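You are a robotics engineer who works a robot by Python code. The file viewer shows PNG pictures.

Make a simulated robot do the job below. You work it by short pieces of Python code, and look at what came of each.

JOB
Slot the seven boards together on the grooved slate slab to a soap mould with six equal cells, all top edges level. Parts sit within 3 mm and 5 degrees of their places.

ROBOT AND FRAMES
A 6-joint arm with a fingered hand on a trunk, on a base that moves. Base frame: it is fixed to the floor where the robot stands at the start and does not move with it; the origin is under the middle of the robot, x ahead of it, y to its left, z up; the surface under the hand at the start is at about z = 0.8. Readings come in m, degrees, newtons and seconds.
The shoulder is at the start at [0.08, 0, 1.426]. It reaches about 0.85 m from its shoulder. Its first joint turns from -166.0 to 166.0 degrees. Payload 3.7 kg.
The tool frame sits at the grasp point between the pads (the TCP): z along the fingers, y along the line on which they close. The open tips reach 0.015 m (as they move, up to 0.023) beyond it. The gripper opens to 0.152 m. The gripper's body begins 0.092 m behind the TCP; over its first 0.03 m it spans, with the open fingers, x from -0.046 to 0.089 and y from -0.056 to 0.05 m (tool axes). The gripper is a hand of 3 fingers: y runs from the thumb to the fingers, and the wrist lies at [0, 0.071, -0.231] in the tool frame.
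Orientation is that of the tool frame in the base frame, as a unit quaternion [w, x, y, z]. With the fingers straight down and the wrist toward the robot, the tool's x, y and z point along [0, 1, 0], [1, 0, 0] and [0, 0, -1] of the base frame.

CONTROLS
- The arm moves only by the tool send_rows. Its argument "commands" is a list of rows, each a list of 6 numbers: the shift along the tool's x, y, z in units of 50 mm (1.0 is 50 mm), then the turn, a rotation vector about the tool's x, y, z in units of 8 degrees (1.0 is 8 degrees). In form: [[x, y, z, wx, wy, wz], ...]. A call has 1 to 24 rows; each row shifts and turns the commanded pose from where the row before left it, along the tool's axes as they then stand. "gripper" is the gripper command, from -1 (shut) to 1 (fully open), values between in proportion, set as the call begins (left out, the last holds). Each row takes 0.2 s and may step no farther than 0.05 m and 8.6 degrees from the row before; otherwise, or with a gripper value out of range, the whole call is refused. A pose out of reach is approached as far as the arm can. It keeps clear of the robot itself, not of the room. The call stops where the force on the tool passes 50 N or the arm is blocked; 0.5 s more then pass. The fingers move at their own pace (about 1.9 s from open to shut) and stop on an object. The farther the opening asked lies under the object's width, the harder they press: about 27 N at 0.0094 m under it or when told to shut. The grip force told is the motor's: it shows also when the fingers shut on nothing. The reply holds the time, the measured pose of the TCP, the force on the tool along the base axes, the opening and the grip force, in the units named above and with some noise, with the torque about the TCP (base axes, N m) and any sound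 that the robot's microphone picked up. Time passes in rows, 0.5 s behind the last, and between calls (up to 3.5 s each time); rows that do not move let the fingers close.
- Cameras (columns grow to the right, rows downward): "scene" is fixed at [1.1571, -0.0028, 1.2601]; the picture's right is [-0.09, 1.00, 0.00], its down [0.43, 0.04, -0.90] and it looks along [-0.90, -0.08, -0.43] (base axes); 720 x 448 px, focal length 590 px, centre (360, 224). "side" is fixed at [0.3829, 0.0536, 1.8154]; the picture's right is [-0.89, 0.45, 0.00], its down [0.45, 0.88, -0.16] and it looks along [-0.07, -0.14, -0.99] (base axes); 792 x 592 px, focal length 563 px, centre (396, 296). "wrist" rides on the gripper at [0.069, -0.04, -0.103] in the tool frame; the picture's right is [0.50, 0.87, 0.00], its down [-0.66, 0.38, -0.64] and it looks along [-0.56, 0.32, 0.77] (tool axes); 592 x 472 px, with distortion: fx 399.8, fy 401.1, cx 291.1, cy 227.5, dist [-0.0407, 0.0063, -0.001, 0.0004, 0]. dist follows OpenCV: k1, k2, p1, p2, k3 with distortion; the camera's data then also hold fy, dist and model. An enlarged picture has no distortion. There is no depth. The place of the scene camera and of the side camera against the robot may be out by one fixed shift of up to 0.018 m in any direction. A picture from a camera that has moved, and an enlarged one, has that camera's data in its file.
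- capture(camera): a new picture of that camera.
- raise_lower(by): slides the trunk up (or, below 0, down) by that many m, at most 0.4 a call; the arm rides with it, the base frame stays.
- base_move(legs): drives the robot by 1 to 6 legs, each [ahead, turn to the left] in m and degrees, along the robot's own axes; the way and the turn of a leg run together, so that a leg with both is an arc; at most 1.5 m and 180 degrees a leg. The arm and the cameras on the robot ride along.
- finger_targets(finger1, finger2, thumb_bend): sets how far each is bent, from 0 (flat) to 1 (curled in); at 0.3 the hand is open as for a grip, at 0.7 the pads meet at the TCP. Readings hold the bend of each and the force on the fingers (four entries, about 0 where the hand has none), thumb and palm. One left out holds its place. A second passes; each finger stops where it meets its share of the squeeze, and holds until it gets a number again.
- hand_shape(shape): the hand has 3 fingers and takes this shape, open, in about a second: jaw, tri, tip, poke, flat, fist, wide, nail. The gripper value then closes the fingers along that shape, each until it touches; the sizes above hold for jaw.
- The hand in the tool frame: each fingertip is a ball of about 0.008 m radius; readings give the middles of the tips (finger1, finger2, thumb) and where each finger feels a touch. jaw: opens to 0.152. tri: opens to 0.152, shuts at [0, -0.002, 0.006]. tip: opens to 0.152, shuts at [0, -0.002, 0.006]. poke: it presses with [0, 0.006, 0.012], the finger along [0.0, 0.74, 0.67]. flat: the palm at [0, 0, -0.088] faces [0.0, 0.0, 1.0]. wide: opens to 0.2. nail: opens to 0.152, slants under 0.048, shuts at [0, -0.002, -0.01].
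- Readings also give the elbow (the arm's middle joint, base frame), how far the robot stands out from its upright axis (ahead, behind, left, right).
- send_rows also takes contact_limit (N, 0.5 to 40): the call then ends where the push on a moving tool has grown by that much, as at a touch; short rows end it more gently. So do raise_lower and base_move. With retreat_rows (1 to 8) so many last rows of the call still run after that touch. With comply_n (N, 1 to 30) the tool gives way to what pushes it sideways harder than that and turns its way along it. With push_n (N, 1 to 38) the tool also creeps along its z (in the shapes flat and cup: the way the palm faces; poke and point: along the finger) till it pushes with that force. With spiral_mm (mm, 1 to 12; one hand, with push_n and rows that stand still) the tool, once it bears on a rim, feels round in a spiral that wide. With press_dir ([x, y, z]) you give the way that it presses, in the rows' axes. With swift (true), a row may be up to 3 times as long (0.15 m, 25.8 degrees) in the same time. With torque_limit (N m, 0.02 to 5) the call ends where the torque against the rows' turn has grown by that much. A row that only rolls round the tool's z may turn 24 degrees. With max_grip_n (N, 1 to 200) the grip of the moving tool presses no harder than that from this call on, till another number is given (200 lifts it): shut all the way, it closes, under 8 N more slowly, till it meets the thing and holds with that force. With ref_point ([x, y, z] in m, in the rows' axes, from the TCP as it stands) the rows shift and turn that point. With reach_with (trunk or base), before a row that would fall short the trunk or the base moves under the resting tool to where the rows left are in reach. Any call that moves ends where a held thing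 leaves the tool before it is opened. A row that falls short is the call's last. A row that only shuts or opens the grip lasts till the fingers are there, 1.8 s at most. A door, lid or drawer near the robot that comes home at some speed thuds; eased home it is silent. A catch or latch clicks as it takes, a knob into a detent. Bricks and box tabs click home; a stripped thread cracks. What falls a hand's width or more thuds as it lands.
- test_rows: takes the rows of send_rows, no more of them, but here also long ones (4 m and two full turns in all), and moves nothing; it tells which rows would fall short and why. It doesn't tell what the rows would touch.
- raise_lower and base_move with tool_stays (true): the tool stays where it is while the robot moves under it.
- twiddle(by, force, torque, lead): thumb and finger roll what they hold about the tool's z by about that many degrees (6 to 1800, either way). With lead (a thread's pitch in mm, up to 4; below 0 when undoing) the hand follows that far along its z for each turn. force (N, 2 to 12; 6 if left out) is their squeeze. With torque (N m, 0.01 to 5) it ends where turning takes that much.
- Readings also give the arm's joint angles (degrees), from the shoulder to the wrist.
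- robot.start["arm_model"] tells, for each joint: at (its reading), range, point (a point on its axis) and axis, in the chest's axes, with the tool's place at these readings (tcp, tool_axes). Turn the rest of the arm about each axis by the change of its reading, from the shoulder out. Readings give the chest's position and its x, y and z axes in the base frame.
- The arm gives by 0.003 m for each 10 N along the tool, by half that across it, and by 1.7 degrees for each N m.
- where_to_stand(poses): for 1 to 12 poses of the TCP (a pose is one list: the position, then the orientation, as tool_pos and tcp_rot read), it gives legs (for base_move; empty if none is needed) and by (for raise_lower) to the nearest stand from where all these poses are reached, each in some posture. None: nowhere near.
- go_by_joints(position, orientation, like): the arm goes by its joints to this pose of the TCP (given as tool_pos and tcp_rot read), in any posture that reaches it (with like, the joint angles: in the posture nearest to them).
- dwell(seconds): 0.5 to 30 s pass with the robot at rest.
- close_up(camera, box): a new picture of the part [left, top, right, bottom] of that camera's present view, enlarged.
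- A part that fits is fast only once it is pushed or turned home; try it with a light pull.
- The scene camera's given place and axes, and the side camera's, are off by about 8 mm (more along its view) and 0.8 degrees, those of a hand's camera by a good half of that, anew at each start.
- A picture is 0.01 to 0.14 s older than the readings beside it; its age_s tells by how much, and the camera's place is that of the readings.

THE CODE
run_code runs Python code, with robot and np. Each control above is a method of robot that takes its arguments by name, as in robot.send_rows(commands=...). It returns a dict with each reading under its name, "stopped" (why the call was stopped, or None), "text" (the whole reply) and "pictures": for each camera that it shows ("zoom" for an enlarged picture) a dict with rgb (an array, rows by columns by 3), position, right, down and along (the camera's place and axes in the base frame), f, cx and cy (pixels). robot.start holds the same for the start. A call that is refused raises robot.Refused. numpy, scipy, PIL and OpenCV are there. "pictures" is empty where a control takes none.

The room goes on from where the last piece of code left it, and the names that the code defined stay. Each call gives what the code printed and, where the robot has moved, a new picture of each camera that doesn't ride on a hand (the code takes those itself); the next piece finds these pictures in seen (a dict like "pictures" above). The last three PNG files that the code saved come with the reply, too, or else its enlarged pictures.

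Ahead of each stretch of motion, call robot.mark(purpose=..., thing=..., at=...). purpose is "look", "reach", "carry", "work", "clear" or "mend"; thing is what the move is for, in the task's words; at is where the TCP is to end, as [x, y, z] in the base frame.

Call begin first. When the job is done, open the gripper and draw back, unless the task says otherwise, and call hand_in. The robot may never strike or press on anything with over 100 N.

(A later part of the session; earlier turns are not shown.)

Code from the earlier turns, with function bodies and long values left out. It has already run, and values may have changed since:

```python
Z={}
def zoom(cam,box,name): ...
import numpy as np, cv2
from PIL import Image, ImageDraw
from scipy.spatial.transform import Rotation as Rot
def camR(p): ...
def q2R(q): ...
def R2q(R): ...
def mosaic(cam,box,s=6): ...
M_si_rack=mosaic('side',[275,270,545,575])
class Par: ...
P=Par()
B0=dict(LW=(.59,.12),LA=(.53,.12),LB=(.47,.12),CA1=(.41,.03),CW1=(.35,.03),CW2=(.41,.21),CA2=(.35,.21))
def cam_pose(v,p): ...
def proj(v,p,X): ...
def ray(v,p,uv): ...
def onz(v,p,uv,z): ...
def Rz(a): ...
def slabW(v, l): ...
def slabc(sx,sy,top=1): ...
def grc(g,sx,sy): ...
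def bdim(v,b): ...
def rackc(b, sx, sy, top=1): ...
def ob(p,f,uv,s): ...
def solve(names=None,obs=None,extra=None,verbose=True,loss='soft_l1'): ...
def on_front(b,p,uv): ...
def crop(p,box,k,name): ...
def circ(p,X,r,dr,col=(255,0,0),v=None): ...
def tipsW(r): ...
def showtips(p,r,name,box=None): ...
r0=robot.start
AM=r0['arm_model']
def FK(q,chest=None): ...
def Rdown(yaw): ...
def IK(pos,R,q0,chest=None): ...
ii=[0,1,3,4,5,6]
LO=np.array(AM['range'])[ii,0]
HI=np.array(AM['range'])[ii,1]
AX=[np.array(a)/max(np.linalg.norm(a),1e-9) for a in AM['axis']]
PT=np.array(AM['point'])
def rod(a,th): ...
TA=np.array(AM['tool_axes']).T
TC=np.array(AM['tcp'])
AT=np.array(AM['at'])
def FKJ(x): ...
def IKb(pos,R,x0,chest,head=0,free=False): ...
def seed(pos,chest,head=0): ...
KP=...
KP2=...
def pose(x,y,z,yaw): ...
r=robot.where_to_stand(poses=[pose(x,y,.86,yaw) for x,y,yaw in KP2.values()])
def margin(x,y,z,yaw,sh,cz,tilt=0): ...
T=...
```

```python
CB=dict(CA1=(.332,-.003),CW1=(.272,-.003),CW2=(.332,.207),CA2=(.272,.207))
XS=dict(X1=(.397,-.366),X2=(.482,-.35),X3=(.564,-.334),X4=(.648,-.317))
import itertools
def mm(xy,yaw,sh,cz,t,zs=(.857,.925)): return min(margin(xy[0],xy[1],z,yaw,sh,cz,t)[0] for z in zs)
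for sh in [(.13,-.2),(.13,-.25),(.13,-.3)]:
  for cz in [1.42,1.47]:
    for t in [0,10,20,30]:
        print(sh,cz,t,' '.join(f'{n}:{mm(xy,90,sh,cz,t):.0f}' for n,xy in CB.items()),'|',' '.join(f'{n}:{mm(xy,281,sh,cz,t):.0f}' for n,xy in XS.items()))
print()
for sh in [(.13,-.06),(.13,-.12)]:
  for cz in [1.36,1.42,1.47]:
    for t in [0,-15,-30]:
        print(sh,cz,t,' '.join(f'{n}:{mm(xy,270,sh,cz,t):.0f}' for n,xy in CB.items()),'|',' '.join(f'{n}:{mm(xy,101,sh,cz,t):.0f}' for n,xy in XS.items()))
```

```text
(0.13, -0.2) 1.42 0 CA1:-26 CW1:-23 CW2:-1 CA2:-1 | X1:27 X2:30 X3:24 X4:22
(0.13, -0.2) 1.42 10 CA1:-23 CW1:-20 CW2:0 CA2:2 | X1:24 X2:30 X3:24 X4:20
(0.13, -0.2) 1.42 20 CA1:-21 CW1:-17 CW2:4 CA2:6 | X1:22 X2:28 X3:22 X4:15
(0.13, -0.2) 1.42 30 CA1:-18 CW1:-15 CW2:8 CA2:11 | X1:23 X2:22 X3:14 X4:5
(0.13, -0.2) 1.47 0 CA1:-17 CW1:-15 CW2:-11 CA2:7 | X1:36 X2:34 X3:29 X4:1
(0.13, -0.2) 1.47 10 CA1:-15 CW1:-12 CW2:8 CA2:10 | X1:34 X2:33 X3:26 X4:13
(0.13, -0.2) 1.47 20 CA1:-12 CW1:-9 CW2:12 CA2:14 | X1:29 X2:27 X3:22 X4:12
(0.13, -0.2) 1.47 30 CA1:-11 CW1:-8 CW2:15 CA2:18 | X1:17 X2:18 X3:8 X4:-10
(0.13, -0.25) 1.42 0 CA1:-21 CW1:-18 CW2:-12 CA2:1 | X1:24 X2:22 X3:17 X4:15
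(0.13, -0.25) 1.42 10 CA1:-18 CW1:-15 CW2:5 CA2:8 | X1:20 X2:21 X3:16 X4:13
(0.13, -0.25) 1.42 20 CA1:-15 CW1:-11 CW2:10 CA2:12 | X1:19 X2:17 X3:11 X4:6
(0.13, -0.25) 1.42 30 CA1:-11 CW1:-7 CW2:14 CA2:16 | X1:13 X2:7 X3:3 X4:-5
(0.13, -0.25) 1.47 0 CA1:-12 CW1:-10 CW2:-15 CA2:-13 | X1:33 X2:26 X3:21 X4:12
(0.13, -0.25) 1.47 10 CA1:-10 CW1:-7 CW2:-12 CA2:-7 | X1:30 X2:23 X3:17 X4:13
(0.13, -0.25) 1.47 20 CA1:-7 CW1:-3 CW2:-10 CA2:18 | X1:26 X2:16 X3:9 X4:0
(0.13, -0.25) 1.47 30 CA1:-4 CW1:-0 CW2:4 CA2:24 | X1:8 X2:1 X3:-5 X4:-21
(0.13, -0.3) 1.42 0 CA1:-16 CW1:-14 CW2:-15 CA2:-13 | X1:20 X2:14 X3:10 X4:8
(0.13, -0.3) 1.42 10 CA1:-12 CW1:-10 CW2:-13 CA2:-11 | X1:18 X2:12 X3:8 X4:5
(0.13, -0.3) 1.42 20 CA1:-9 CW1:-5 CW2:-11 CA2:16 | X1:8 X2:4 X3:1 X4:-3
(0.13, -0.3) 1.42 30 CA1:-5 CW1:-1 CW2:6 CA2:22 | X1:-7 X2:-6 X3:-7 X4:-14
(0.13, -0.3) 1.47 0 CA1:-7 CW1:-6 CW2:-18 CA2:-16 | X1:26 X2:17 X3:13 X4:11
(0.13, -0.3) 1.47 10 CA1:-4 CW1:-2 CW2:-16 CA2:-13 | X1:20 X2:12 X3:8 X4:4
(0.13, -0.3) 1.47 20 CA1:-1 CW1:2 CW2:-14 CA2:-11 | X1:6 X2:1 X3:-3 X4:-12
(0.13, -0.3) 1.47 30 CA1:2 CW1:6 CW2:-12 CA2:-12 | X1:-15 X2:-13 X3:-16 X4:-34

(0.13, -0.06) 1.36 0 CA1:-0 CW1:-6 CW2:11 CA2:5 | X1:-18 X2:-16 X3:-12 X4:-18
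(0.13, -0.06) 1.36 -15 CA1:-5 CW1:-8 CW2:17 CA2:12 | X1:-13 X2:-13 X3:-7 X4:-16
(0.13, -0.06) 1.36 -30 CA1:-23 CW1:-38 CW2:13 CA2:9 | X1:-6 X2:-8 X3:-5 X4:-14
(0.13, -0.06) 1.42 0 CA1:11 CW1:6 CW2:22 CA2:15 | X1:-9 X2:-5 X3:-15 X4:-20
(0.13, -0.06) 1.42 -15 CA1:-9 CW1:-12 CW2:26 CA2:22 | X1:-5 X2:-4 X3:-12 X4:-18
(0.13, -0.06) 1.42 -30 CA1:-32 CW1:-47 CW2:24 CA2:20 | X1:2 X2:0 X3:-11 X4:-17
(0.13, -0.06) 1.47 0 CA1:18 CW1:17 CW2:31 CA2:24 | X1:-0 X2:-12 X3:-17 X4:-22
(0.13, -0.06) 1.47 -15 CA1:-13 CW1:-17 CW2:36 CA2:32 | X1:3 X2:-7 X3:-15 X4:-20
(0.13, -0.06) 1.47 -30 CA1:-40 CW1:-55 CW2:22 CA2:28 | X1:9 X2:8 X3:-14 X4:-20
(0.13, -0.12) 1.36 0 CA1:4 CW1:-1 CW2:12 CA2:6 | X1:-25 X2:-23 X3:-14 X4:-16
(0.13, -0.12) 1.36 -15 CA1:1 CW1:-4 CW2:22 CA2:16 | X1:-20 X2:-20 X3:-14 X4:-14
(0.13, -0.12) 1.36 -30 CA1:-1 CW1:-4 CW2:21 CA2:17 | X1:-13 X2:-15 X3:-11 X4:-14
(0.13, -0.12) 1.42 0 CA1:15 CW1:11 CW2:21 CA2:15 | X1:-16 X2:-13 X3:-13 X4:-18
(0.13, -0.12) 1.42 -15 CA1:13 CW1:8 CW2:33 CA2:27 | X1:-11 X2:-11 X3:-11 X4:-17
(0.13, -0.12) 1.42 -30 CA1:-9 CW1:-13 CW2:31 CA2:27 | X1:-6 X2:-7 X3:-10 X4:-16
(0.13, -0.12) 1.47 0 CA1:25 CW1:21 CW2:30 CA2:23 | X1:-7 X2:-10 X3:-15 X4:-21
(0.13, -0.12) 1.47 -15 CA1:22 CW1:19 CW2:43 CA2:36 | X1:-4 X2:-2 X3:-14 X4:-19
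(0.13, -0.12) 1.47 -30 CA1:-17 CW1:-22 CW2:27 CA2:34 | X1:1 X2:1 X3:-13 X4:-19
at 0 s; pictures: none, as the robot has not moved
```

```python
def mq(xy,yaw,sh,cz,zs=(.857,.925)):
    o=[margin(xy[0],xy[1],z,yaw,sh,cz,0) for z in zs]; m=min(a[0] for a in o); return f"{m:.0f}({o[0][1][5]:.0f})"
for sh in [(.08,-.12),(.12,-.1),(.12,-.15),(.12,-.2),(.08,-.2)]:
  for cz in [1.39,1.44]:
    print(sh,cz,'long',mq((.513,.102),270,sh,cz),mq((.393,.102),270,sh,cz),mq((.535,-.403),191,sh,cz),mq((.511,-.281),191,sh,cz))
    for yaw in [210,330,30,90]:
        print('    ',yaw,' '.join(f'{n}:{mq(xy,yaw,sh,cz)}' for n,xy in CB.items()),'|',yaw+11 if yaw!=90 else 281,' '.join(f'{n}:{mq(xy,yaw+11 if yaw!=90 else 281,sh,cz)}' for n,xy in XS.items()))
```

```text
(0.08, -0.12) 1.39 long 22(-145) 27(-138) 25(-118) 23(-113)
     210 CA1:-4(-94) CW1:-10(-87) CW2:-9(-69) CA2:-16(-64) | 221 X1:4(-166) X2:13(-155) X3:21(-145) X4:-12(-123)
     330 CA1:16(135) CW1:8(139) CW2:0(170) CA2:-8(179) | 341 X1:-9(73) X2:2(74) X3:-11(69) X4:-17(75)
     30 CA1:-10(86) CW1:-9(88) CW2:14(107) CA2:15(114) | 41 X1:-30(13) X2:-16(16) X3:-15(22) X4:-21(26)
     90 CA1:-39(31) CW1:-39(38) CW2:-16(55) CA2:-17(64) | 281 X1:22(124) X2:31(130) X3:32(133) X4:-12(123)
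(0.08, -0.12) 1.44 long 26(-139) 33(-132) 0(-104) 31(-106)
     210 CA1:4(-86) CW1:-2(-79) CW2:-2(-61) CA2:-8(-57) | 221 X1:6(-164) X2:16(-151) X3:20(-138) X4:-14(-117)
     330 CA1:25(130) CW1:18(133) CW2:1(169) CA2:-7(179) | 341 X1:-1(65) X2:10(65) X3:-14(67) X4:-19(73)
     30 CA1:-2(79) CW1:-1(81) CW2:22(100) CA2:23(107) | 41 X1:-20(10) X2:-13(16) X3:-18(21) X4:-23(25)
     90 CA1:-29(27) CW1:-30(32) CW2:-8(48) CA2:-9(57) | 281 X1:31(118) X2:40(124) X3:16(124) X4:-14(116)
(0.12, -0.1) 1.39 long 21(-146) 25(-136) 36(-125) 22(-118)
     210 CA1:-6(-92) CW1:-13(-82) CW2:-15(-69) CA2:-21(-62) | 221 X1:-2(-173) X2:8(-161) X3:16(-152) X4:14(-138)
     330 CA1:10(132) CW1:3(134) CW2:-3(174) CA2:-4(-175) | 341 X1:-13(68) X2:-3(73) X3:7(69) X4:-14(72)
     30 CA1:-12(84) CW1:-10(85) CW2:12(110) CA2:15(117) | 41 X1:-33(6) X2:-23(14) X3:-13(19) X4:-19(23)
     90 CA1:-41(31) CW1:-40(38) CW2:-19(60) CA2:-18(69) | 281 X1:18(119) X2:27(126) X3:34(131) X4:11(129)
(0.12, -0.1) 1.44 long 25(-141) 34(-131) 21(-117) 30(-112)
     210 CA1:2(-84) CW1:-5(-74) CW2:-7(-61) CA2:-13(-55) | 221 X1:-2(-172) X2:10(-159) X3:19(-147) X4:-12(-130)
     330 CA1:19(126) CW1:13(129) CW2:-2(173) CA2:-3(-174) | 341 X1:-6(61) X2:5(64) X3:-12(63) X4:-17(69)
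     30 CA1:-4(77) CW1:-2(78) CW2:20(103) CA2:24(111) | 41 X1:-23(5) X2:-11(12) X3:-16(18) X4:-21(22)
     90 CA1:-31(26) CW1:-30(32) CW2:-11(53) CA2:-10(62) | 281 X1:27(112) X2:35(120) X3:29(123) X4:-12(114)
(0.12, -0.15) 1.39 long 27(-139) 23(-130) 30(-122) 17(-113)
     210 CA1:-11(-86) CW1:-18(-77) CW2:-12(-62) CA2:-19(-57) | 221 X1:4(-166) X2:13(-155) X3:21(-146) X4:23(-135)
     330 CA1:12(145) CW1:6(154) CW2:-7(179) CA2:-1(-171) | 341 X1:-13(75) X2:-3(80) X3:8(79) X4:-13(74)
     30 CA1:-5(93) CW1:-2(96) CW2:17(113) CA2:19(120) | 41 X1:-36(14) X2:-27(22) X3:-12(22) X4:-17(27)
     90 CA1:-36(43) CW1:-34(51) CW2:-13(61) CA2:-12(70) | 281 X1:19(124) X2:27(133) X3:28(138) X4:24(138)
(0.12, -0.15) 1.44 long 31(-133) 32(-124) 32(-115) 26(-106)
     210 CA1:-3(-78) CW1:-10(-69) CW2:-4(-55) CA2:-11(-50) | 221 X1:6(-164) X2:16(-151) X3:25(-141) X4:-12(-116)
     330 CA1:22(140) CW1:15(151) CW2:-7(179) CA2:0(-170) | 341 X1:-6(68) X2:4(72) X3:1(67) X4:-15(72)
     30 CA1:3(85) CW1:7(89) CW2:26(106) CA2:28(114) | 41 X1:-26(11) X2:-16(18) X3:-14(22) X4:-19(26)
     90 CA1:-27(36) CW1:-25(44) CW2:-5(54) CA2:-5(62) | 281 X1:28(118) X2:36(127) X3:33(132) X4:-4(124)
(0.12, -0.2) 1.39 long 33(-132) 23(-125) 25(-118) 13(-108)
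     210 CA1:-14(-80) CW1:-21(-72) CW2:-8(-55) CA2:-14(-51) | 221 X1:11(-156) X2:20(-147) X3:26(-140) X4:28(-130)
     330 CA1:11(157) CW1:1(169) CW2:-5(-177) CA2:2(-168) | 341 X1:-11(81) X2:-2(86) X3:8(86) X4:-11(78)
     30 CA1:1(100) CW1:5(105) CW2:23(114) CA2:24(122) | 41 X1:-38(23) X2:-28(30) X3:-14(28) X4:-16(32)
     90 CA1:-31(51) CW1:-29(60) CW2:-6(59) CA2:-6(69) | 281 X1:21(130) X2:26(139) X3:22(145) X4:20(146)
(0.12, -0.2) 1.44 long 32(-126) 32(-119) 34(-111) 21(-101)
     210 CA1:-6(-73) CW1:-13(-65) CW2:-10(-45) CA2:-5(-43) | 221 X1:14(-153) X2:23(-143) X3:31(-134) X4:6(-119)
     330 CA1:14(153) CW1:3(167) CW2:-5(-176) CA2:4(-166) | 341 X1:-4(74) X2:6(79) X3:16(78) X4:-14(75)
     30 CA1:9(93) CW1:13(98) CW2:31(107) CA2:33(115) | 41 X1:-28(19) X2:-19(25) X3:-12(26) X4:-18(30)
     90 CA1:-23(44) CW1:-21(52) CW2:-12(47) CA2:2(61) | 281 X1:31(124) X2:31(134) X3:26(140) X4:13(139)
(0.08, -0.2) 1.39 long 32(-133) 27(-128) 29(-114) 16(-105)
     210 CA1:-9(-84) CW1:-16(-78) CW2:-3(-55) CA2:-10(-54) | 221 X1:14(-153) X2:22(-145) X3:29(-137) X4:-6(-118)
     330 CA1:16(152) CW1:8(160) CW2:-6(178) CA2:-3(-174) | 341 X1:-7(83) X2:3(86) X3:14(82) X4:-14(80)
     30 CA1:-0(97) CW1:2(101) CW2:23(109) CA2:23(116) | 41 X1:-33(26) X2:-22(29) X3:-13(29) X4:-19(32)
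     90 CA1:-31(45) CW1:-31(54) CW2:-4(51) CA2:-6(63) | 281 X1:24(134) X2:25(141) X3:22(145) X4:9(142)
(0.08, -0.2) 1.44 long 17(-125) 36(-122) 23(-105) 23(-98)
     210 CA1:-2(-77) CW1:-8(-70) CW2:-12(-49) CA2:-6(-43) | 221 X1:18(-149) X2:26(-140) X3:30(-130) X4:-13(-107)
     330 CA1:19(148) CW1:11(157) CW2:-6(177) CA2:-2(-173) | 341 X1:0(76) X2:10(78) X3:-11(71) X4:-17(78)
     30 CA1:7(89) CW1:10(94) CW2:28(101) CA2:31(110) | 41 X1:-24(22) X2:-12(23) X3:-15(28) X4:-21(31)
     90 CA1:-23(39) CW1:-22(47) CW2:-12(46) CA2:2(54) | 281 X1:34(128) X2:29(136) X3:25(139) X4:-12(130)
at 0 s; pictures: none, as the robot has not moved
```

```python
def tri(*pu,v=None):
    v=P.v if v is None else v; A=np.zeros((3,3)); b=np.zeros(3); rs=[]
    for p,uv in pu:
        t,d=ray(v,p,uv); M=np.eye(3)-np.outer(d,d); A+=M; b+=M@t; rs.append((t,M))
    X=np.linalg.solve(A,b); return X,[round(np.linalg.norm(M@(X-t)),4) for t,M in rs]
S0=dict(robot.start['pictures']['scene'],cam='scene'); D0=dict(robot.start['pictures']['side'],cam='side')
print('edge',onz(P.v,M_si_rack,(1040,0),.7987),onz(P.v,M_si_rack,(1620,1085),.7987),'corner',onz(P.v,D0,(605,568),.7987),'far',onz(P.v,D0,(8,100),.7987),onz(P.v,D0,(212,590),.7987))
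print('col',tri((S0,(471,47)),(D0,(713,277))))
print(onz(P.v,Z['w0'],(270,360),.7987),onz(P.v,Z['w0'],(20,300),.7987))
zoom('side',[420,150,792,430],'c1'); zoom('scene',[300,0,540,220],'c2')
def best(xy,yaw,sh,zs,tilts=(0,),czs=(1.32,1.35,1.38,1.41,1.44,1.47)):
    return max((round(mm(xy,yaw,sh,cz,t,zs)),cz,t) for cz in czs for t in tilts)
for sh in [(.13,-.24),(.13,-.27),(.13,-.30),(.15,-.24),(.15,-.27)]:
    print(sh,{n:best(xy,90,sh,(.858,.875)) for n,xy in CB.items()},{n:best(xy,281,sh,(.87,.93)) for n,xy in XS.items()})
```

```text
edge [ 0.2067 -0.0948  0.7987] [0.2071 0.2614 0.7987] corner [0.2113 0.4712 0.7987] far [ 0.8029 -0.7738  0.7987] [0.8096 0.2065 0.7987]
col (array([-0.0621,  0.1124,  1.0514]), [np.float64(0.0011), np.float64(0.0011)])
[ 0.7185 -0.8629  0.7987] [ 0.3096 -0.9144  0.7987]
(0.13, -0.24) {'CA1': (-4, 1.47, 0), 'CW1': (-2, 1.47, 0), 'CW2': (7, 1.38, 0), 'CA2': (13, 1.41, 0)} {'X1': (33, 1.47, 0), 'X2': (28, 1.47, 0), 'X3': (22, 1.47, 0), 'X4': (17, 1.47, 0)}
(0.13, -0.27) {'CA1': (-1, 1.47, 0), 'CW1': (1, 1.47, 0), 'CW2': (5, 1.32, 0), 'CA2': (9, 1.38, 0)} {'X1': (31, 1.47, 0), 'X2': (22, 1.47, 0), 'X3': (17, 1.47, 0), 'X4': (15, 1.47, 0)}
(0.13, -0.3) {'CA1': (3, 1.47, 0), 'CW1': (3, 1.47, 0), 'CW2': (-11, 1.32, 0), 'CA2': (9, 1.32, 0)} {'X1': (26, 1.47, 0), 'X2': (17, 1.47, 0), 'X3': (12, 1.47, 0), 'X4': (10, 1.47, 0)}
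(0.15, -0.24) {'CA1': (-4, 1.47, 0), 'CW1': (-1, 1.47, 0), 'CW2': (8, 1.38, 0), 'CA2': (12, 1.41, 0)} {'X1': (31, 1.47, 0), 'X2': (29, 1.47, 0), 'X3': (22, 1.47, 0), 'X4': (19, 1.47, 0)}
(0.15, -0.27) {'CA1': (-1, 1.47, 0), 'CW1': (2, 1.47, 0), 'CW2': (7, 1.35, 0), 'CA2': (13, 1.38, 0)} {'X1': (28, 1.47, 0), 'X2': (24, 1.47, 0), 'X3': (18, 1.47, 0), 'X4': (15, 1.47, 0)}
at 0 s; pictures: c1.png, c2.png
```

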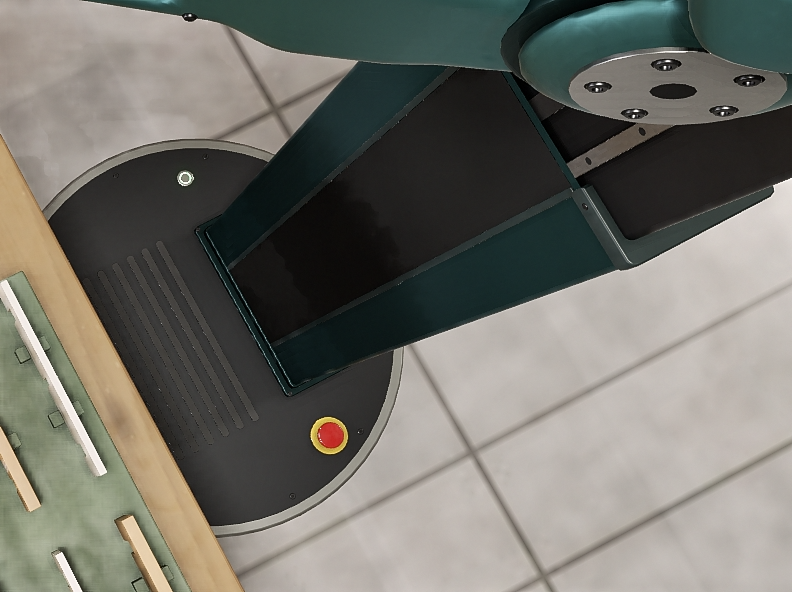

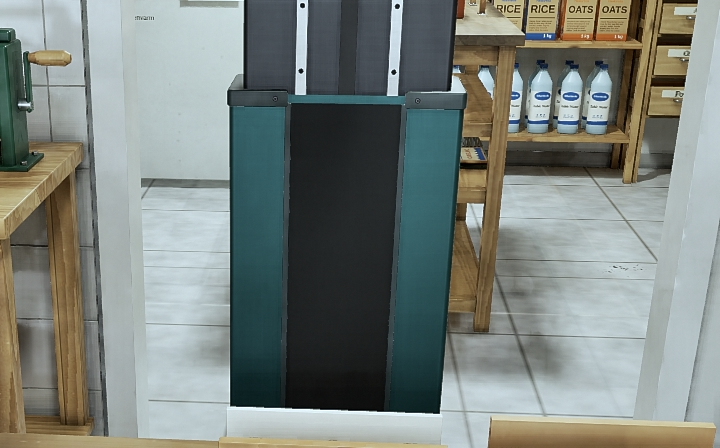

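```python
for sx in [.16,.2,.24]:
  for sy in [-.2,-.25,-.3]:
    sh=(sx,sy)
    for cz in [1.40,1.435,1.47]:
        print(sh,cz,'L',[round(mm(xy,yaw,sh,cz,0)) for xy,yaw in [((.513,.102),270),((.393,.102),270),((.535,-.403),191),((.511,-.281),191)]],'C',[round(mm(xy,90,sh,cz,0,(.858,.875))) for n,xy in CB.items()],'X',[round(mm(xy,281,sh,cz,0,(.87,.93))) for n,xy in XS.items()])
```

```text
(0.16, -0.2) 1.4 L [33, 21, 25, 12] C [-20, -16, 4, 4] X [19, 26, 23, 20]
(0.16, -0.2) 1.435 L [39, 27, 31, 18] C [-14, -10, 11, 11] X [26, 33, 26, 22]
(0.16, -0.2) 1.47 L [33, 33, 37, 24] C [-7, -3, -12, 18] X [33, 36, 29, 25]
(0.16, -0.25) 1.4 L [35, 22, 20, 8] C [-15, -12, 1, 12] X [15, 22, 16, 13]
(0.16, -0.25) 1.435 L [29, 28, 26, 13] C [-9, -6, -12, 4] X [22, 25, 19, 15]
(0.16, -0.25) 1.47 L [15, 34, 32, 19] C [-2, 1, -13, -12] X [29, 28, 21, 18]
(0.16, -0.3) 1.4 L [22, 24, 16, 3] C [-10, -7, -13, -12] X [12, 14, 9, 7]
(0.16, -0.3) 1.435 L [4, 30, 21, 8] C [-4, -1, -15, -13] X [18, 16, 11, 8]
(0.16, -0.3) 1.47 L [-12, 24, 27, 14] C [3, 5, -17, -15] X [25, 18, 13, 10]
(0.2, -0.2) 1.4 L [29, 17, 24, 11] C [-18, -12, 4, 6] X [16, 24, 25, 20]
(0.2, -0.2) 1.435 L [35, 23, 30, 17] C [-11, -6, 10, 12] X [22, 31, 28, 23]
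(0.2, -0.2) 1.47 L [41, 29, 36, 23] C [-5, 0, 13, 19] X [29, 37, 31, 25]
(0.2, -0.25) 1.4 L [30, 18, 19, 6] C [-13, -8, 12, 13] X [11, 20, 17, 13]
(0.2, -0.25) 1.435 L [36, 23, 25, 11] C [-7, -2, -12, 15] X [18, 26, 20, 15]
(0.2, -0.25) 1.47 L [27, 29, 31, 17] C [-1, 4, -12, -10] X [25, 32, 23, 18]
(0.2, -0.3) 1.4 L [32, 20, 14, 0] C [-8, -4, -12, -10] X [7, 16, 10, 7]
(0.2, -0.3) 1.435 L [21, 25, 20, 6] C [-2, 2, -14, -12] X [14, 18, 11, 8]
(0.2, -0.3) 1.47 L [-3, 30, 26, 11] C [4, 8, -16, -14] X [21, 21, 13, 9]
(0.24, -0.2) 1.4 L [25, 13, 24, 11] C [-14, -6, 5, 8] X [11, 20, 27, 21]
(0.24, -0.2) 1.435 L [31, 19, 30, 17] C [-8, 0, 11, 14] X [18, 26, 30, 23]
(0.24, -0.2) 1.47 L [37, 25, 36, 23] C [-2, 6, 18, 21] X [24, 32, 33, 26]
(0.24, -0.25) 1.4 L [26, 14, 19, 4] C [-10, -3, 12, 14] X [8, 15, 19, 14]
(0.24, -0.25) 1.435 L [32, 19, 25, 10] C [-4, 2, 11, 21] X [15, 21, 22, 16]
(0.24, -0.25) 1.47 L [35, 25, 31, 16] C [2, 8, -11, 0] X [22, 28, 25, 18]
(0.24, -0.3) 1.4 L [28, 16, 13, -2] C [-6, 0, -12, 1] X [4, 11, 11, 7]
(0.24, -0.3) 1.435 L [30, 21, 20, 4] C [0, 5, -13, -12] X [11, 18, 13, 8]
(0.24, -0.3) 1.47 L [16, 27, 26, 9] C [6, 11, -15, -14] X [18, 25, 15, 9]
at 0 s; pictures: none, as the robot has not moved
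```

```python
from scipy.spatial.transform import Slerp
from scipy.interpolate import PchipInterpolator
ST=dict(p=np.array([.4758,-.3672,1.0845]),R=Rdown(90),r=robot.start)
def ortho(R): U,S,Vt=np.linalg.svd(R); return U@Vt
def to_rows(poses,p0=None,R0=None):
    p=ST['p'] if p0 is None else p0; R=ST['R'] if R0 is None else R0; rows=[]
    for p1,R1 in poses:
        rows.append([float(a) for a in np.r_[R.T@(p1-p)/.05,np.degrees(Rot.from_matrix(R.T@R1).as_rotvec())/8]]); p,R=p1,R1
    return rows
def ease(n,k=.18):
    t=np.linspace(0,1,2001); v=np.minimum(1,np.minimum(t,1-t)/k*.85+.15); s=np.r_[0,np.cumsum((v[1:]+v[:-1])/2)]; s/=s[-1]
    return np.interp(np.arange(1,n+1)/n,t,s)
def stepmax(rows):
    r=np.array(rows); return np.linalg.norm(r[:,:3],axis=1).max()*50,np.linalg.norm(r[:,3:],axis=1).max()*8
def check(poses,r=None):
    r=ST['r'] if r is None else r
    q=np.array(r['joint angles'])[ii]; ch=np.array(r['chest position']); ax=np.array(r['chest axes']); head=np.degrees(np.arctan2(ax[0][1],ax[0][0])); out=[]
    for p,R in poses:
        q,e,ps=IKb(p,R,q,ch,head); out.append(np.r_[q,e*1000,ps[2]])
    return np.array(out)
def brief(r):
    R=q2R(r['tcp_rot']); 
    print('t',r['time'],'stop',r['stopped'],'pos',r['tool_pos'],'yaw %.2f'%np.degrees(np.arctan2(R[1,0],R[0,0])),'z',np.round(R[:,2],4),'F',r['wrist_force'],'T',r['ft_torque'],'open',r['opening'],'gf',r['gripper_force'])
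    print('   q',r['joint angles'],'chest',r['chest position'],'err mm',np.round((np.array(r['tool_pos'])-ST['p'])*1000,1),'deg',np.round(np.degrees(Rot.from_matrix(R@ST['R'].T).as_rotvec()),2))
def run(poses,**kw):
    rows=to_rows(poses); r=robot.send_rows(commands=rows,**kw); ST['r']=r
    if r['stopped'] is None: ST['p'],ST['R']=np.array(poses[-1][0]),poses[-1][1]
    else: ST['p'],ST['R']=np.array(r['tool_pos']),q2R(r['tcp_rot'])
    brief(r); return r
s=ease(24,.1); tgt=np.array([.41,.10,.97])
ps=[]
for u in s:
    p=ST['p']+(tgt-ST['p'])*np.array([u**1.6,u**1.25,u**.8]); ps.append((p,Rdown(90+180*u)))
print(stepmax(to_rows(ps))); print(np.round(check(ps),2)); print(robot.test_rows(commands=to_rows(ps))['text'])
```

```text
(np.float64(26.537356818681364), np.float64(8.196721311475441))
[[  37.82   81.26    2.    -25.92 -107.26  -41.4    57.42    0.35   -0.21    1.41]
 [  35.2    81.67   19.74 -157.09 -109.47  166.32  784.67    0.36   -0.2     1.45]
 [  31.33   73.8    19.74 -123.49 -112.25  166.07  729.86    0.37   -0.18    1.4 ]
 [  36.55   73.97   19.74  -63.16 -115.    168.99  674.37    0.36   -0.2     1.4 ]
 [  38.07   68.81   26.29  -40.64 -103.05  172.    630.38    0.35   -0.21    1.37]
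 [  35.55   72.6    16.28  -40.45  -95.48  172.    603.31    0.35   -0.2     1.36]
 [  32.7    72.42   15.16  -40.99  -92.12  172.    580.86    0.36   -0.18    1.36]
 [  30.34   51.34   60.28  -42.46 -107.86  172.    469.01    0.33   -0.15    1.24]
 [  27.18   43.97   74.11  -42.96 -109.53  172.    424.2     0.31   -0.12    1.2 ]
 [  24.05   38.37   83.74  -42.52 -109.52  172.    389.57    0.3    -0.1     1.18]
 [  20.91   33.56   91.38  -41.48 -108.81  172.    360.33    0.28   -0.08    1.16]
 [  17.74   29.25   97.74  -39.98 -107.71  172.    334.77    0.27   -0.06    1.15]
 [  14.53   25.31  103.14  -38.15 -106.36  172.    311.96    0.25   -0.04    1.13]
 [  11.24   21.68  107.73  -36.07 -104.83  172.    291.29    0.24   -0.03    1.12]
 [   7.88   18.33  111.63  -33.82 -103.14  172.    272.3     0.22   -0.02    1.11]
 [   4.43   15.24  114.89  -31.45 -101.32  172.    254.59    0.2    -0.01    1.11]
 [   0.9    12.42  117.55  -28.99  -99.39  172.    237.82    0.19   -0.      1.1 ]
 [  -2.71    9.9   119.64  -26.49  -97.37  172.    221.65    0.17    0.      1.1 ]
 [  -6.39    7.68  121.19  -23.95  -95.27  172.    205.73    0.16    0.01    1.09]
 [ -10.1     5.8   122.2   -21.38  -93.11  172.    189.74    0.15    0.01    1.09]
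 [ -13.82    4.27  122.71  -18.76  -90.93  172.    173.36    0.14    0.01    1.09]
 [ -17.41    3.16  122.72  -16.15  -88.82  172.    156.74    0.13    0.02    1.09]
 [ -19.89    2.6   122.44  -14.28  -87.36  172.    144.53    0.13    0.02    1.09]
 [ -21.07    2.41  122.23  -13.36  -86.67  172.    138.47    0.13    0.02    1.09]]
would fall short: row 2, 3, 4, 5, 6, 7, 8, 9, 10, 12, 18, 19, 20, 21, 22, 23, 24 (row 2: joint 3 at its end (1 is at the shoulder); short by 0.01 m and 6.0 degrees; another posture of the arm reaches the last pose; with reach_with the robot looks for a place from which the rows are in reach)
fingertips at the last pose, as now bent (base frame): [[0.368, 0.027, 0.965], [0.368, 0.173, 0.966], [0.494, 0.1, 0.965]]
at 0 s; pictures: scene, side
```

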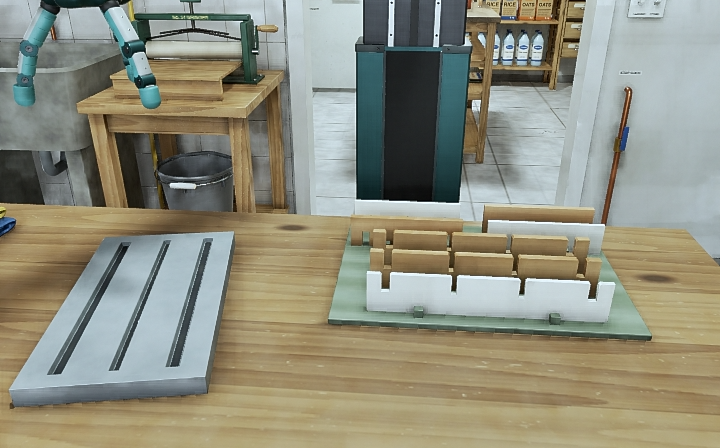

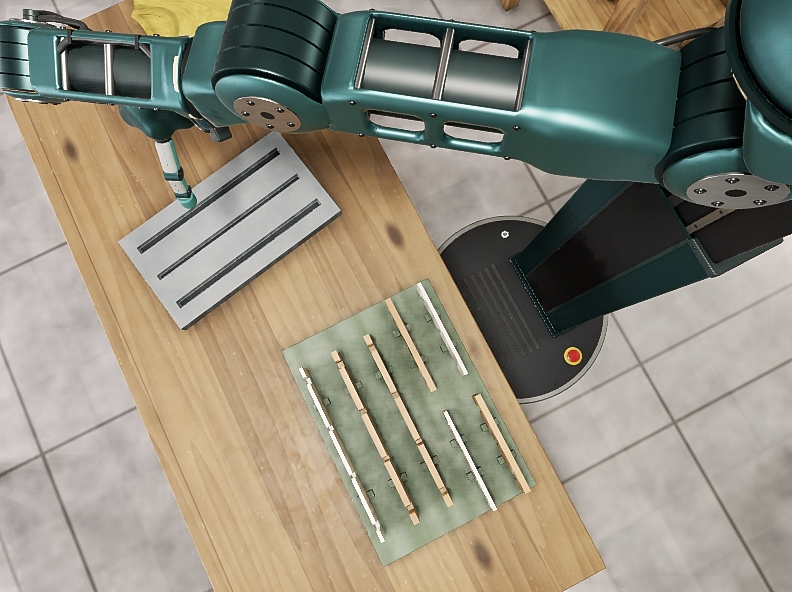

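```python
ch=np.array(r0['chest position']); tgt=np.array([.41,.10,.97])
qT,e,_=IKb(tgt,Rdown(270),[-20,0,120,-14,-85,-160],ch); print(qT,e)
q0=AT[ii]
for u in np.linspace(0,1,11):
    p,R,J,ps=FKJ(q0+(qT-q0)*u); tips=p+ch+np.array(r0['fingertips'])@R.T
    print(round(u,1),np.round(p+ch,3),np.round(R[:,2],2),'lowest tip',round(tips[:,2].min(),3),'elbow',np.round(ps[2]+ch,2))
```

```text
[ -21.0911    0.8384  122.7366  -13.4131  -85.636  -162.5022] 2.031583431263341e-06
0.0 [ 0.476 -0.367  1.084] [-0.  0. -1.] lowest tip 1.078 elbow [ 0.35 -0.21  1.39]
0.1 [ 0.532 -0.314  1.052] [ 0.08  0.09 -0.99] lowest tip 1.037 elbow [ 0.36 -0.18  1.35]
0.2 [ 0.57  -0.252  1.024] [ 0.12  0.19 -0.97] lowest tip 1.001 elbow [ 0.37 -0.14  1.3 ]
0.3 [ 0.591 -0.186  1.   ] [ 0.11  0.27 -0.96] lowest tip 0.971 elbow [ 0.36 -0.1   1.26]
0.4 [ 0.594 -0.121  0.981] [ 0.06  0.33 -0.94] lowest tip 0.947 elbow [ 0.35 -0.07  1.22]
0.5 [ 0.582 -0.06   0.965] [-0.    0.35 -0.94] lowest tip 0.93 elbow [ 0.32 -0.04  1.19]
0.6 [ 0.558 -0.008  0.954] [-0.07  0.33 -0.94] lowest tip 0.92 elbow [ 0.29 -0.01  1.15]
0.7 [0.525 0.035 0.948] [-0.11  0.27 -0.96] lowest tip 0.918 elbow [0.25 0.01 1.13]
0.8 [0.487 0.066 0.948] [-0.12  0.19 -0.97] lowest tip 0.925 elbow [0.21 0.02 1.11]
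0.9 [0.448 0.088 0.955] [-0.08  0.09 -0.99] lowest tip 0.94 elbow [0.16 0.02 1.09]
1.0 [0.41 0.1  0.97] [ 0. -0. -1.] lowest tip 0.964 elbow [0.12 0.01 1.09]
at 0 s; pictures: none, as the robot has not moved
```

```python
robot.mark(purpose='reach',thing='first long wooden board',at=[.41,.10,.98])
tgt=np.array([.41,.10,.98]); qT,e,_=IKb(tgt,Rdown(270),qT,ch); like=np.zeros(7); like[ii]=qT
r=robot.go_by_joints(position=tgt.tolist(),orientation=R2q(Rdown(270)),like=like.tolist())
ST.update(p=tgt,R=Rdown(270),r=r); brief(r); print(r['text'])
def wcap(name):
    r=robot.capture(camera='wrist'); p=r['pictures']['wrist']; p['cam']='wrist'; p['r']=r; Z[name]=p; Image.fromarray(p['rgb']).save(name+'.png'); return p
p=wcap('w1'); print(p['position'],p['along'],p['r'].keys())
p2=robot.capture(camera='wrist'); print(p2['pictures']['wrist']['position'],p2['text'])
```

```text
t 4.0 stop None pos [0.4102, 0.1001, 0.9807] yaw -89.84 z [-0.      0.0028 -1.    ] F [0.2, 0.2, 0.9] T [0.02, -0.01, 0.03] open 0.1518 gf 0.1
   q [-21.0, 1.6, 0.0, 124.2, -13.2, -87.8, -163.2] chest [0.0005, 0.0003, 1.4257] err mm [0.2 0.1 0.7] deg [ 0.16 -0.    0.16]
time: 4.0
tool_pos: [0.4102, 0.1001, 0.9807]
tcp_rot: [-0.001, 0.708, -0.706, -0.001]
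wrist_force: [0.2, 0.2, 0.9]
ft_torque: [0.02, -0.01, 0.03]
opening: 0.1518
gripper_force: 0.1
shape: jaw
bend: [0.3, 0.3, 0.3]
finger forces: [0.1, 0.0, 0.1, 0.1, 0.1, 0.0]
fingertips: [[0.073, 0.0422, 0.0057], [-0.0729, 0.0423, 0.006], [0.0, -0.0839, 0.0061]]
joint angles: [-21.0, 1.6, 0.0, 124.2, -13.2, -87.8, -163.2]
elbow: [0.1228, 0.0155, 1.0851]
trunk travel left (down, up): [-0.787, 0.053]
robot x, y, heading: [0.0042, 0.0015, -0.1]
stands out: [0.503, 0.268, 0.304, 0.304]
chest position: [0.0005, 0.0003, 1.4257]
chest axes: [[1.0, 0.0, 0.0], [0.0, 1.0, -0.0001], [0.0, 0.0001, 1.0]]
[0.4493 0.0304 1.0815] [-0.3235  0.558  -0.7642] dict_keys(['stopped', 'text', 'taken', 'pictures'])
[0.4493 0.0304 1.0815] taken
at 4 s; pictures: scene, side, w1.png
```

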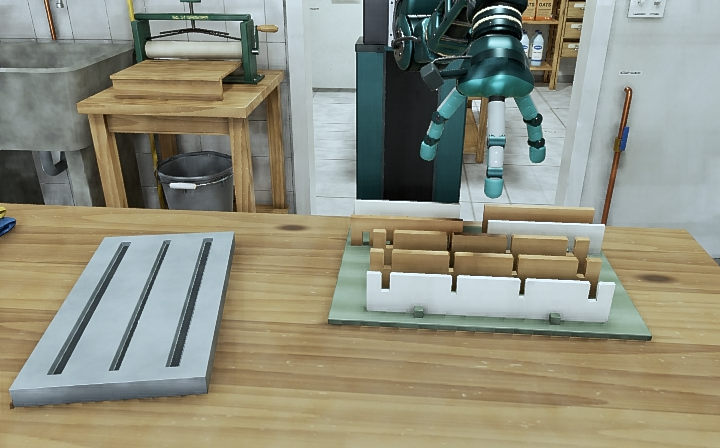

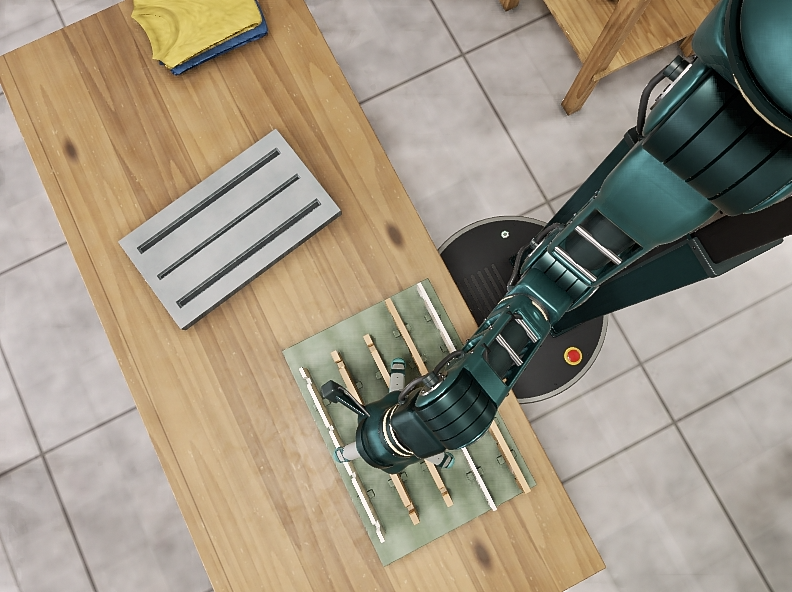

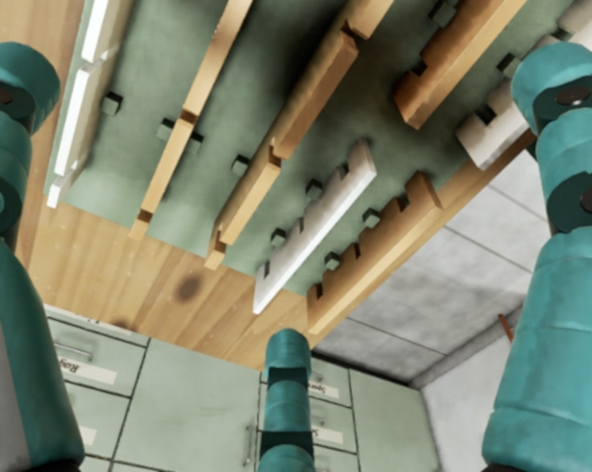

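```python
def wmosaic(name,s=3,box=(0,0,592,472)):
    l,t,r,b=box; f=400.*s; cx=(291.1-l)*s; cy=(227.5-t)*s
    out=np.zeros((int((b-t)*s),int((r-l)*s),3),np.uint8); wt=np.zeros(out.shape[:2],np.float32)
    tw,th=592/s,472/s; U,V=np.meshgrid(np.arange(out.shape[1])+.5,np.arange(out.shape[0])+.5)
    for y0 in np.linspace(t,b-th,int(np.ceil((b-t-th)/(th*.85)))+1):
        for x0 in np.linspace(l,r-tw,int(np.ceil((r-l-tw)/(tw*.85)))+1):
            p=robot.close_up(camera='wrist',box=[x0,y0,x0+tw,y0+th])['pictures']['zoom']; h,w=p['rgb'].shape[:2]
            mx=((U-cx)/f*p['f']+p['cx']-.5).astype(np.float32); my=((V-cy)/f*p['f']+p['cy']-.5).astype(np.float32)
            ww=np.minimum(np.minimum(mx+1,w-mx),np.minimum(my+1,h-my)); m=ww>wt
            out[m]=cv2.remap(p['rgb'],mx,my,cv2.INTER_LINEAR,borderMode=cv2.BORDER_REPLICATE)[m]; wt[m]=ww[m]
    q=dict(rgb=out,cam='wrist',f=f,cx=cx,cy=cy,r=ST['r'],tcp=np.array(ST['r']['tool_pos']),dp='dp_'+name,**{k:p[k] for k in('position','right','down','along')})
    P.add('dp_'+name,np.zeros(6),[.0004]*3+[.0015]*3); Z[name]=q; return q
def profile(b):
    c=.0017
    if b[0]=='L':
        L,H=.304,.055; pts=[(-L/2,0),(L/2,0),(L/2,H)]
        for x,w in [(.128,.0108),(.042,.0068),(-.042,.0068),(-.128,.0108)]:
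            pts+=[(x+w/2+c,H),(x+w/2,H-c),(x+w/2,.030),(x-w/2,.030),(x-w/2,H-c),(x-w/2-c,H)]
        pts+=[(-L/2,H)]
    else:
        L,H=.172,.049; pts=[(-L/2,0)]
        for x,w in [(-.062,.0108),(0,.0068),(.062,.0108)]:
            pts+=[(x-w/2-c,0),(x-w/2,c),(x-w/2,.025),(x+w/2,.025),(x+w/2,c),(x+w/2+c,0)]
        pts+=[(L/2,0),(L/2,H),(-L/2,H)]
    return np.array(pts),(.005 if b[1]=='W' else .009),L,H
def boxes(b):
    if b=='slab': return [((-.175,-.1,-.0235),(.175,.1,-.0002))]
    pr,t,L,H=profile(b); e=.0002; h=t/2-e
    if b[0]=='L':
        xs=[-L/2,-.1334,-.1226,-.0454,-.0386,.0386,.0454,.1226,.1334,L/2]
        return [((-L/2+e,-h,e),(L/2-e,h,.03-e))]+[((xs[i]+e,-h,.029),(xs[i+1]-e,h,H-e)) for i in range(0,10,2)]
    xs=[-L/2,-.0674,-.0566,-.0034,.0034,.0566,.0674,L/2]
    return [((-L/2+e,-h,.025+e),(L/2-e,h,H-e))]+[((xs[i]+e,-h,e),(xs[i+1]-e,h,.026)) for i in range(0,8,2)]
def edges(b):
    E=[]
    if b=='slab':
        def rect(a,w,y,z):
            c=[(-a,y-w,z),(a,y-w,z),(a,y+w,z),(-a,y+w,z)]; return [(c[i],c[(i+1)%4]) for i in range(4)]
        E+=rect(.175,.0997,0,0)
        for g in(-1,0,1): E+=rect(.1550,.0075 if g else .0055,g*.062,0)
        return np.array(E)
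    pr,t,L,H=profile(b); n=len(pr)
    for i in range(n):
        a,c=pr[i],pr[(i+1)%n]
        if np.linalg.norm(a-c)>.004:
            for y in(-t/2,t/2): E.append(((a[0],y,a[1]),(c[0],y,c[1])))
        if abs(abs(a[0])-L/2)<1e-6 or .02<a[1]<.035: E.append(((a[0],-t/2,a[1]),(a[0],t/2,a[1])))
    return np.array(E)
def opose(v,key):
    # key: name of pose entry; 3 numbers = in rack / slab, 6 = free; ('held',entry,pic) = in the tool frame
    if isinstance(key,tuple):
        _,n,p=key; q=v[n]; Rt=q2R(p['r']['tcp_rot']) if p['cam']!='wrist' else camR(p)@WC_R.T
        tt=np.array(p['r']['tool_pos'])
        if p.get('dp') in v: d=v[p['dp']]; Rt=Rot.from_rotvec(d[3:]).as_matrix()@Rt; tt=tt+d[:3]
        return Rt@Rot.from_rotvec(q[3:]).as_matrix()@np.diag([1.,-1,-1]), tt+Rt@q[:3]
    q=v[key]
    if key.startswith('slab'): return Rz(q[2]),np.array([q[0],q[1],v['zt'][0]+v['slabd'][2]])
    if len(q)==3: return Rz(q[2]),np.array([q[0],q[1],v['zt'][0]+v['zr'][0]])
    R,t=opose(v,'slab'); return R@Rz(q[5])@Rot.from_rotvec([q[3],q[4],0]).as_matrix(), t+R@q[:3]
def visible(v,p,X,objs):
    R,c=cam_pose(v,p); ok=np.ones(len(X),bool)
    for b,key in objs.items():
        Ro,to=opose(v,key); o=Ro.T@(c-to); D=(X-c)@Ro; D[np.abs(D)<1e-9]=1e-9
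        for lo,hi in boxes(b):
            t1=(np.array(lo)-o)/D; t2=(np.array(hi)-o)/D; tn=np.minimum(t1,t2).max(1); tf=np.maximum(t1,t2).min(1)
            ok&=~((tn<tf)&(tn<1)&(tf>0))
    return ok&((X-c)@R[:,2]>.02)
def samples(b,step=.003):
    A=[];D=[]
    for a,c in edges(b):
        l=np.linalg.norm(c-a); n=max(2,int(l/step)); m=min(.0012/l,.3)
        u=np.linspace(m,1-m,n); A.append(a+np.outer(u,c-a)); D.append(np.tile((c-a)/l,(n,1)))
    return np.vstack(A),np.vstack(D)
from scipy.ndimage import map_coordinates, gaussian_filter
def measure(p,objs,which=None,rng=.002,thr=5,v=None,sig=.0004):
    v=P.v if v is None else v
    if 'sm' not in p:
        p['sm']=cv2.GaussianBlur(p['rgb'].astype(np.float32),(0,0),1.0); f=p['sm']
        teal=((f[...,1]-f[...,0]>22)&(f[...,2]-f[...,0]>18)&(f[...,1]>=f[...,2]-12))|(p['rgb'].sum(2)==0)
        p['mask']=cv2.dilate(cv2.morphologyEx(teal.astype(np.uint8),cv2.MORPH_OPEN,np.ones((5,5))),np.ones((15,15)))>0
    im=p['sm']; h,w=im.shape[:2]; out=[]; Rc,c=cam_pose(v,p)
    for b in (which or objs):
        key=objs[b]; A,D=samples(b); R,t=opose(v,key); X=A@R.T+t
        ok=visible(v,p,X,objs); uv=proj(v,p,X); d=proj(v,p,X+.001*D@R.T)-uv; dl=np.linalg.norm(d,axis=1); d/=dl[:,None]+1e-9; n=np.c_[-d[:,1],d[:,0]]
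        ppm=p['f']/np.maximum((X-c)@Rc[:,2],.02); ok&=(uv[:,0]>8)&(uv[:,0]<w-8)&(uv[:,1]>8)&(uv[:,1]<h-8)&(dl>.15*ppm*.001)
        idx=np.where(ok)[0]; idx=idx[~p['mask'][uv[idx,1].astype(int),uv[idx,0].astype(int)]]
        keep=[];tg=[]
        for i in idx:
            k=int(max(3,rng*ppm[i])); s=np.arange(-k-1,k+2.)
            q=uv[i]-.5+s[:,None,None]*n[i]+np.array([-2,0,2.])[None,:,None]*d[i]
            pr=np.stack([map_coordinates(im[...,ch],[q[...,1],q[...,0]],order=1,mode='nearest').mean(1) for ch in range(3)],1)
            g=np.linalg.norm(pr[2:]-pr[:-2],axis=1)/2; s=s[1:-1]; j=np.argmax(g*np.exp(-.5*(s/k)**2))
            while 0<j<len(g)-1 and max(g[j-1],g[j+1])>g[j]: j+=1 if g[j+1]>g[j-1] else -1
            if j in(0,len(g)-1) or g[j]<thr: continue
            o=.5*(g[j-1]-g[j+1])/(g[j-1]-2*g[j]+g[j+1]-1e-9); keep.append(i); tg.append(uv[i]+(s[j]+o)*n[i])
        if len(keep)>2: out.append(dict(p=p,key=key,b=b,A=A[keep],tg=np.array(tg),n=n[keep],s=sig*ppm[keep]))
    return out
def eres(m):
    def f(v):
        R,t=opose(v,m['key']); return ((proj(v,m['p'],m['A']@R.T+t)-m['tg'])*m['n']).sum(1)/m['s']
    return f
def overlay(p,objs,name,ms=None,box=None,k=1,v=None):
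    v=P.v if v is None else v
    im=Image.fromarray(p['rgb']); 
    if k!=1: im=im.resize((int(im.width*k),int(im.height*k)),Image.BICUBIC)
    dr=ImageDraw.Draw(im)
    for b,key in objs.items():
        A,D=samples(b,.0012); R,t=opose(v,key); X=A@R.T+t; X=X[visible(v,p,X,objs)]
        for u in proj(v,p,X)*k-.5: dr.rectangle([u[0],u[1],u[0]+1,u[1]+1],fill=(255,0,0))
    for m in ms or []:
        if m['p'] is p:
            for u in m['tg']*k-.5: dr.rectangle([u[0],u[1],u[0]+1,u[1]+1],fill=(0,0,255))
    if box: im=im.crop([int(a*k) for a in box])
    im.save(name+'.png')
WC_R=q2R(r0['tcp_rot']).T@camR(r0['pictures']['wrist']); print(WC_R, q2R(r['tcp_rot']).T@camR(Z['w1']))
p=wmosaic('m1'); RACK={b:b for b in B0}; ALL0=dict(RACK,slab='slab')
overlay(p,RACK,'c1',box=(0,0,1776,1100))
M_sc_h1=mosaic('scene',[400,50,560,210]); M_sc_h1['r']=ST['r']; showtips(M_sc_h1,ST['r'],'c2')
```

```text
[[ 0.5001 -0.6634 -0.5567]
 [ 0.866   0.3827  0.3219]
 [-0.0005 -0.6431  0.7658]] [[ 0.4984 -0.6645 -0.5567]
 [ 0.8669  0.3805  0.3219]
 [-0.0021 -0.6431  0.7658]]
at 4 s; pictures: c1.png, c2.png
```

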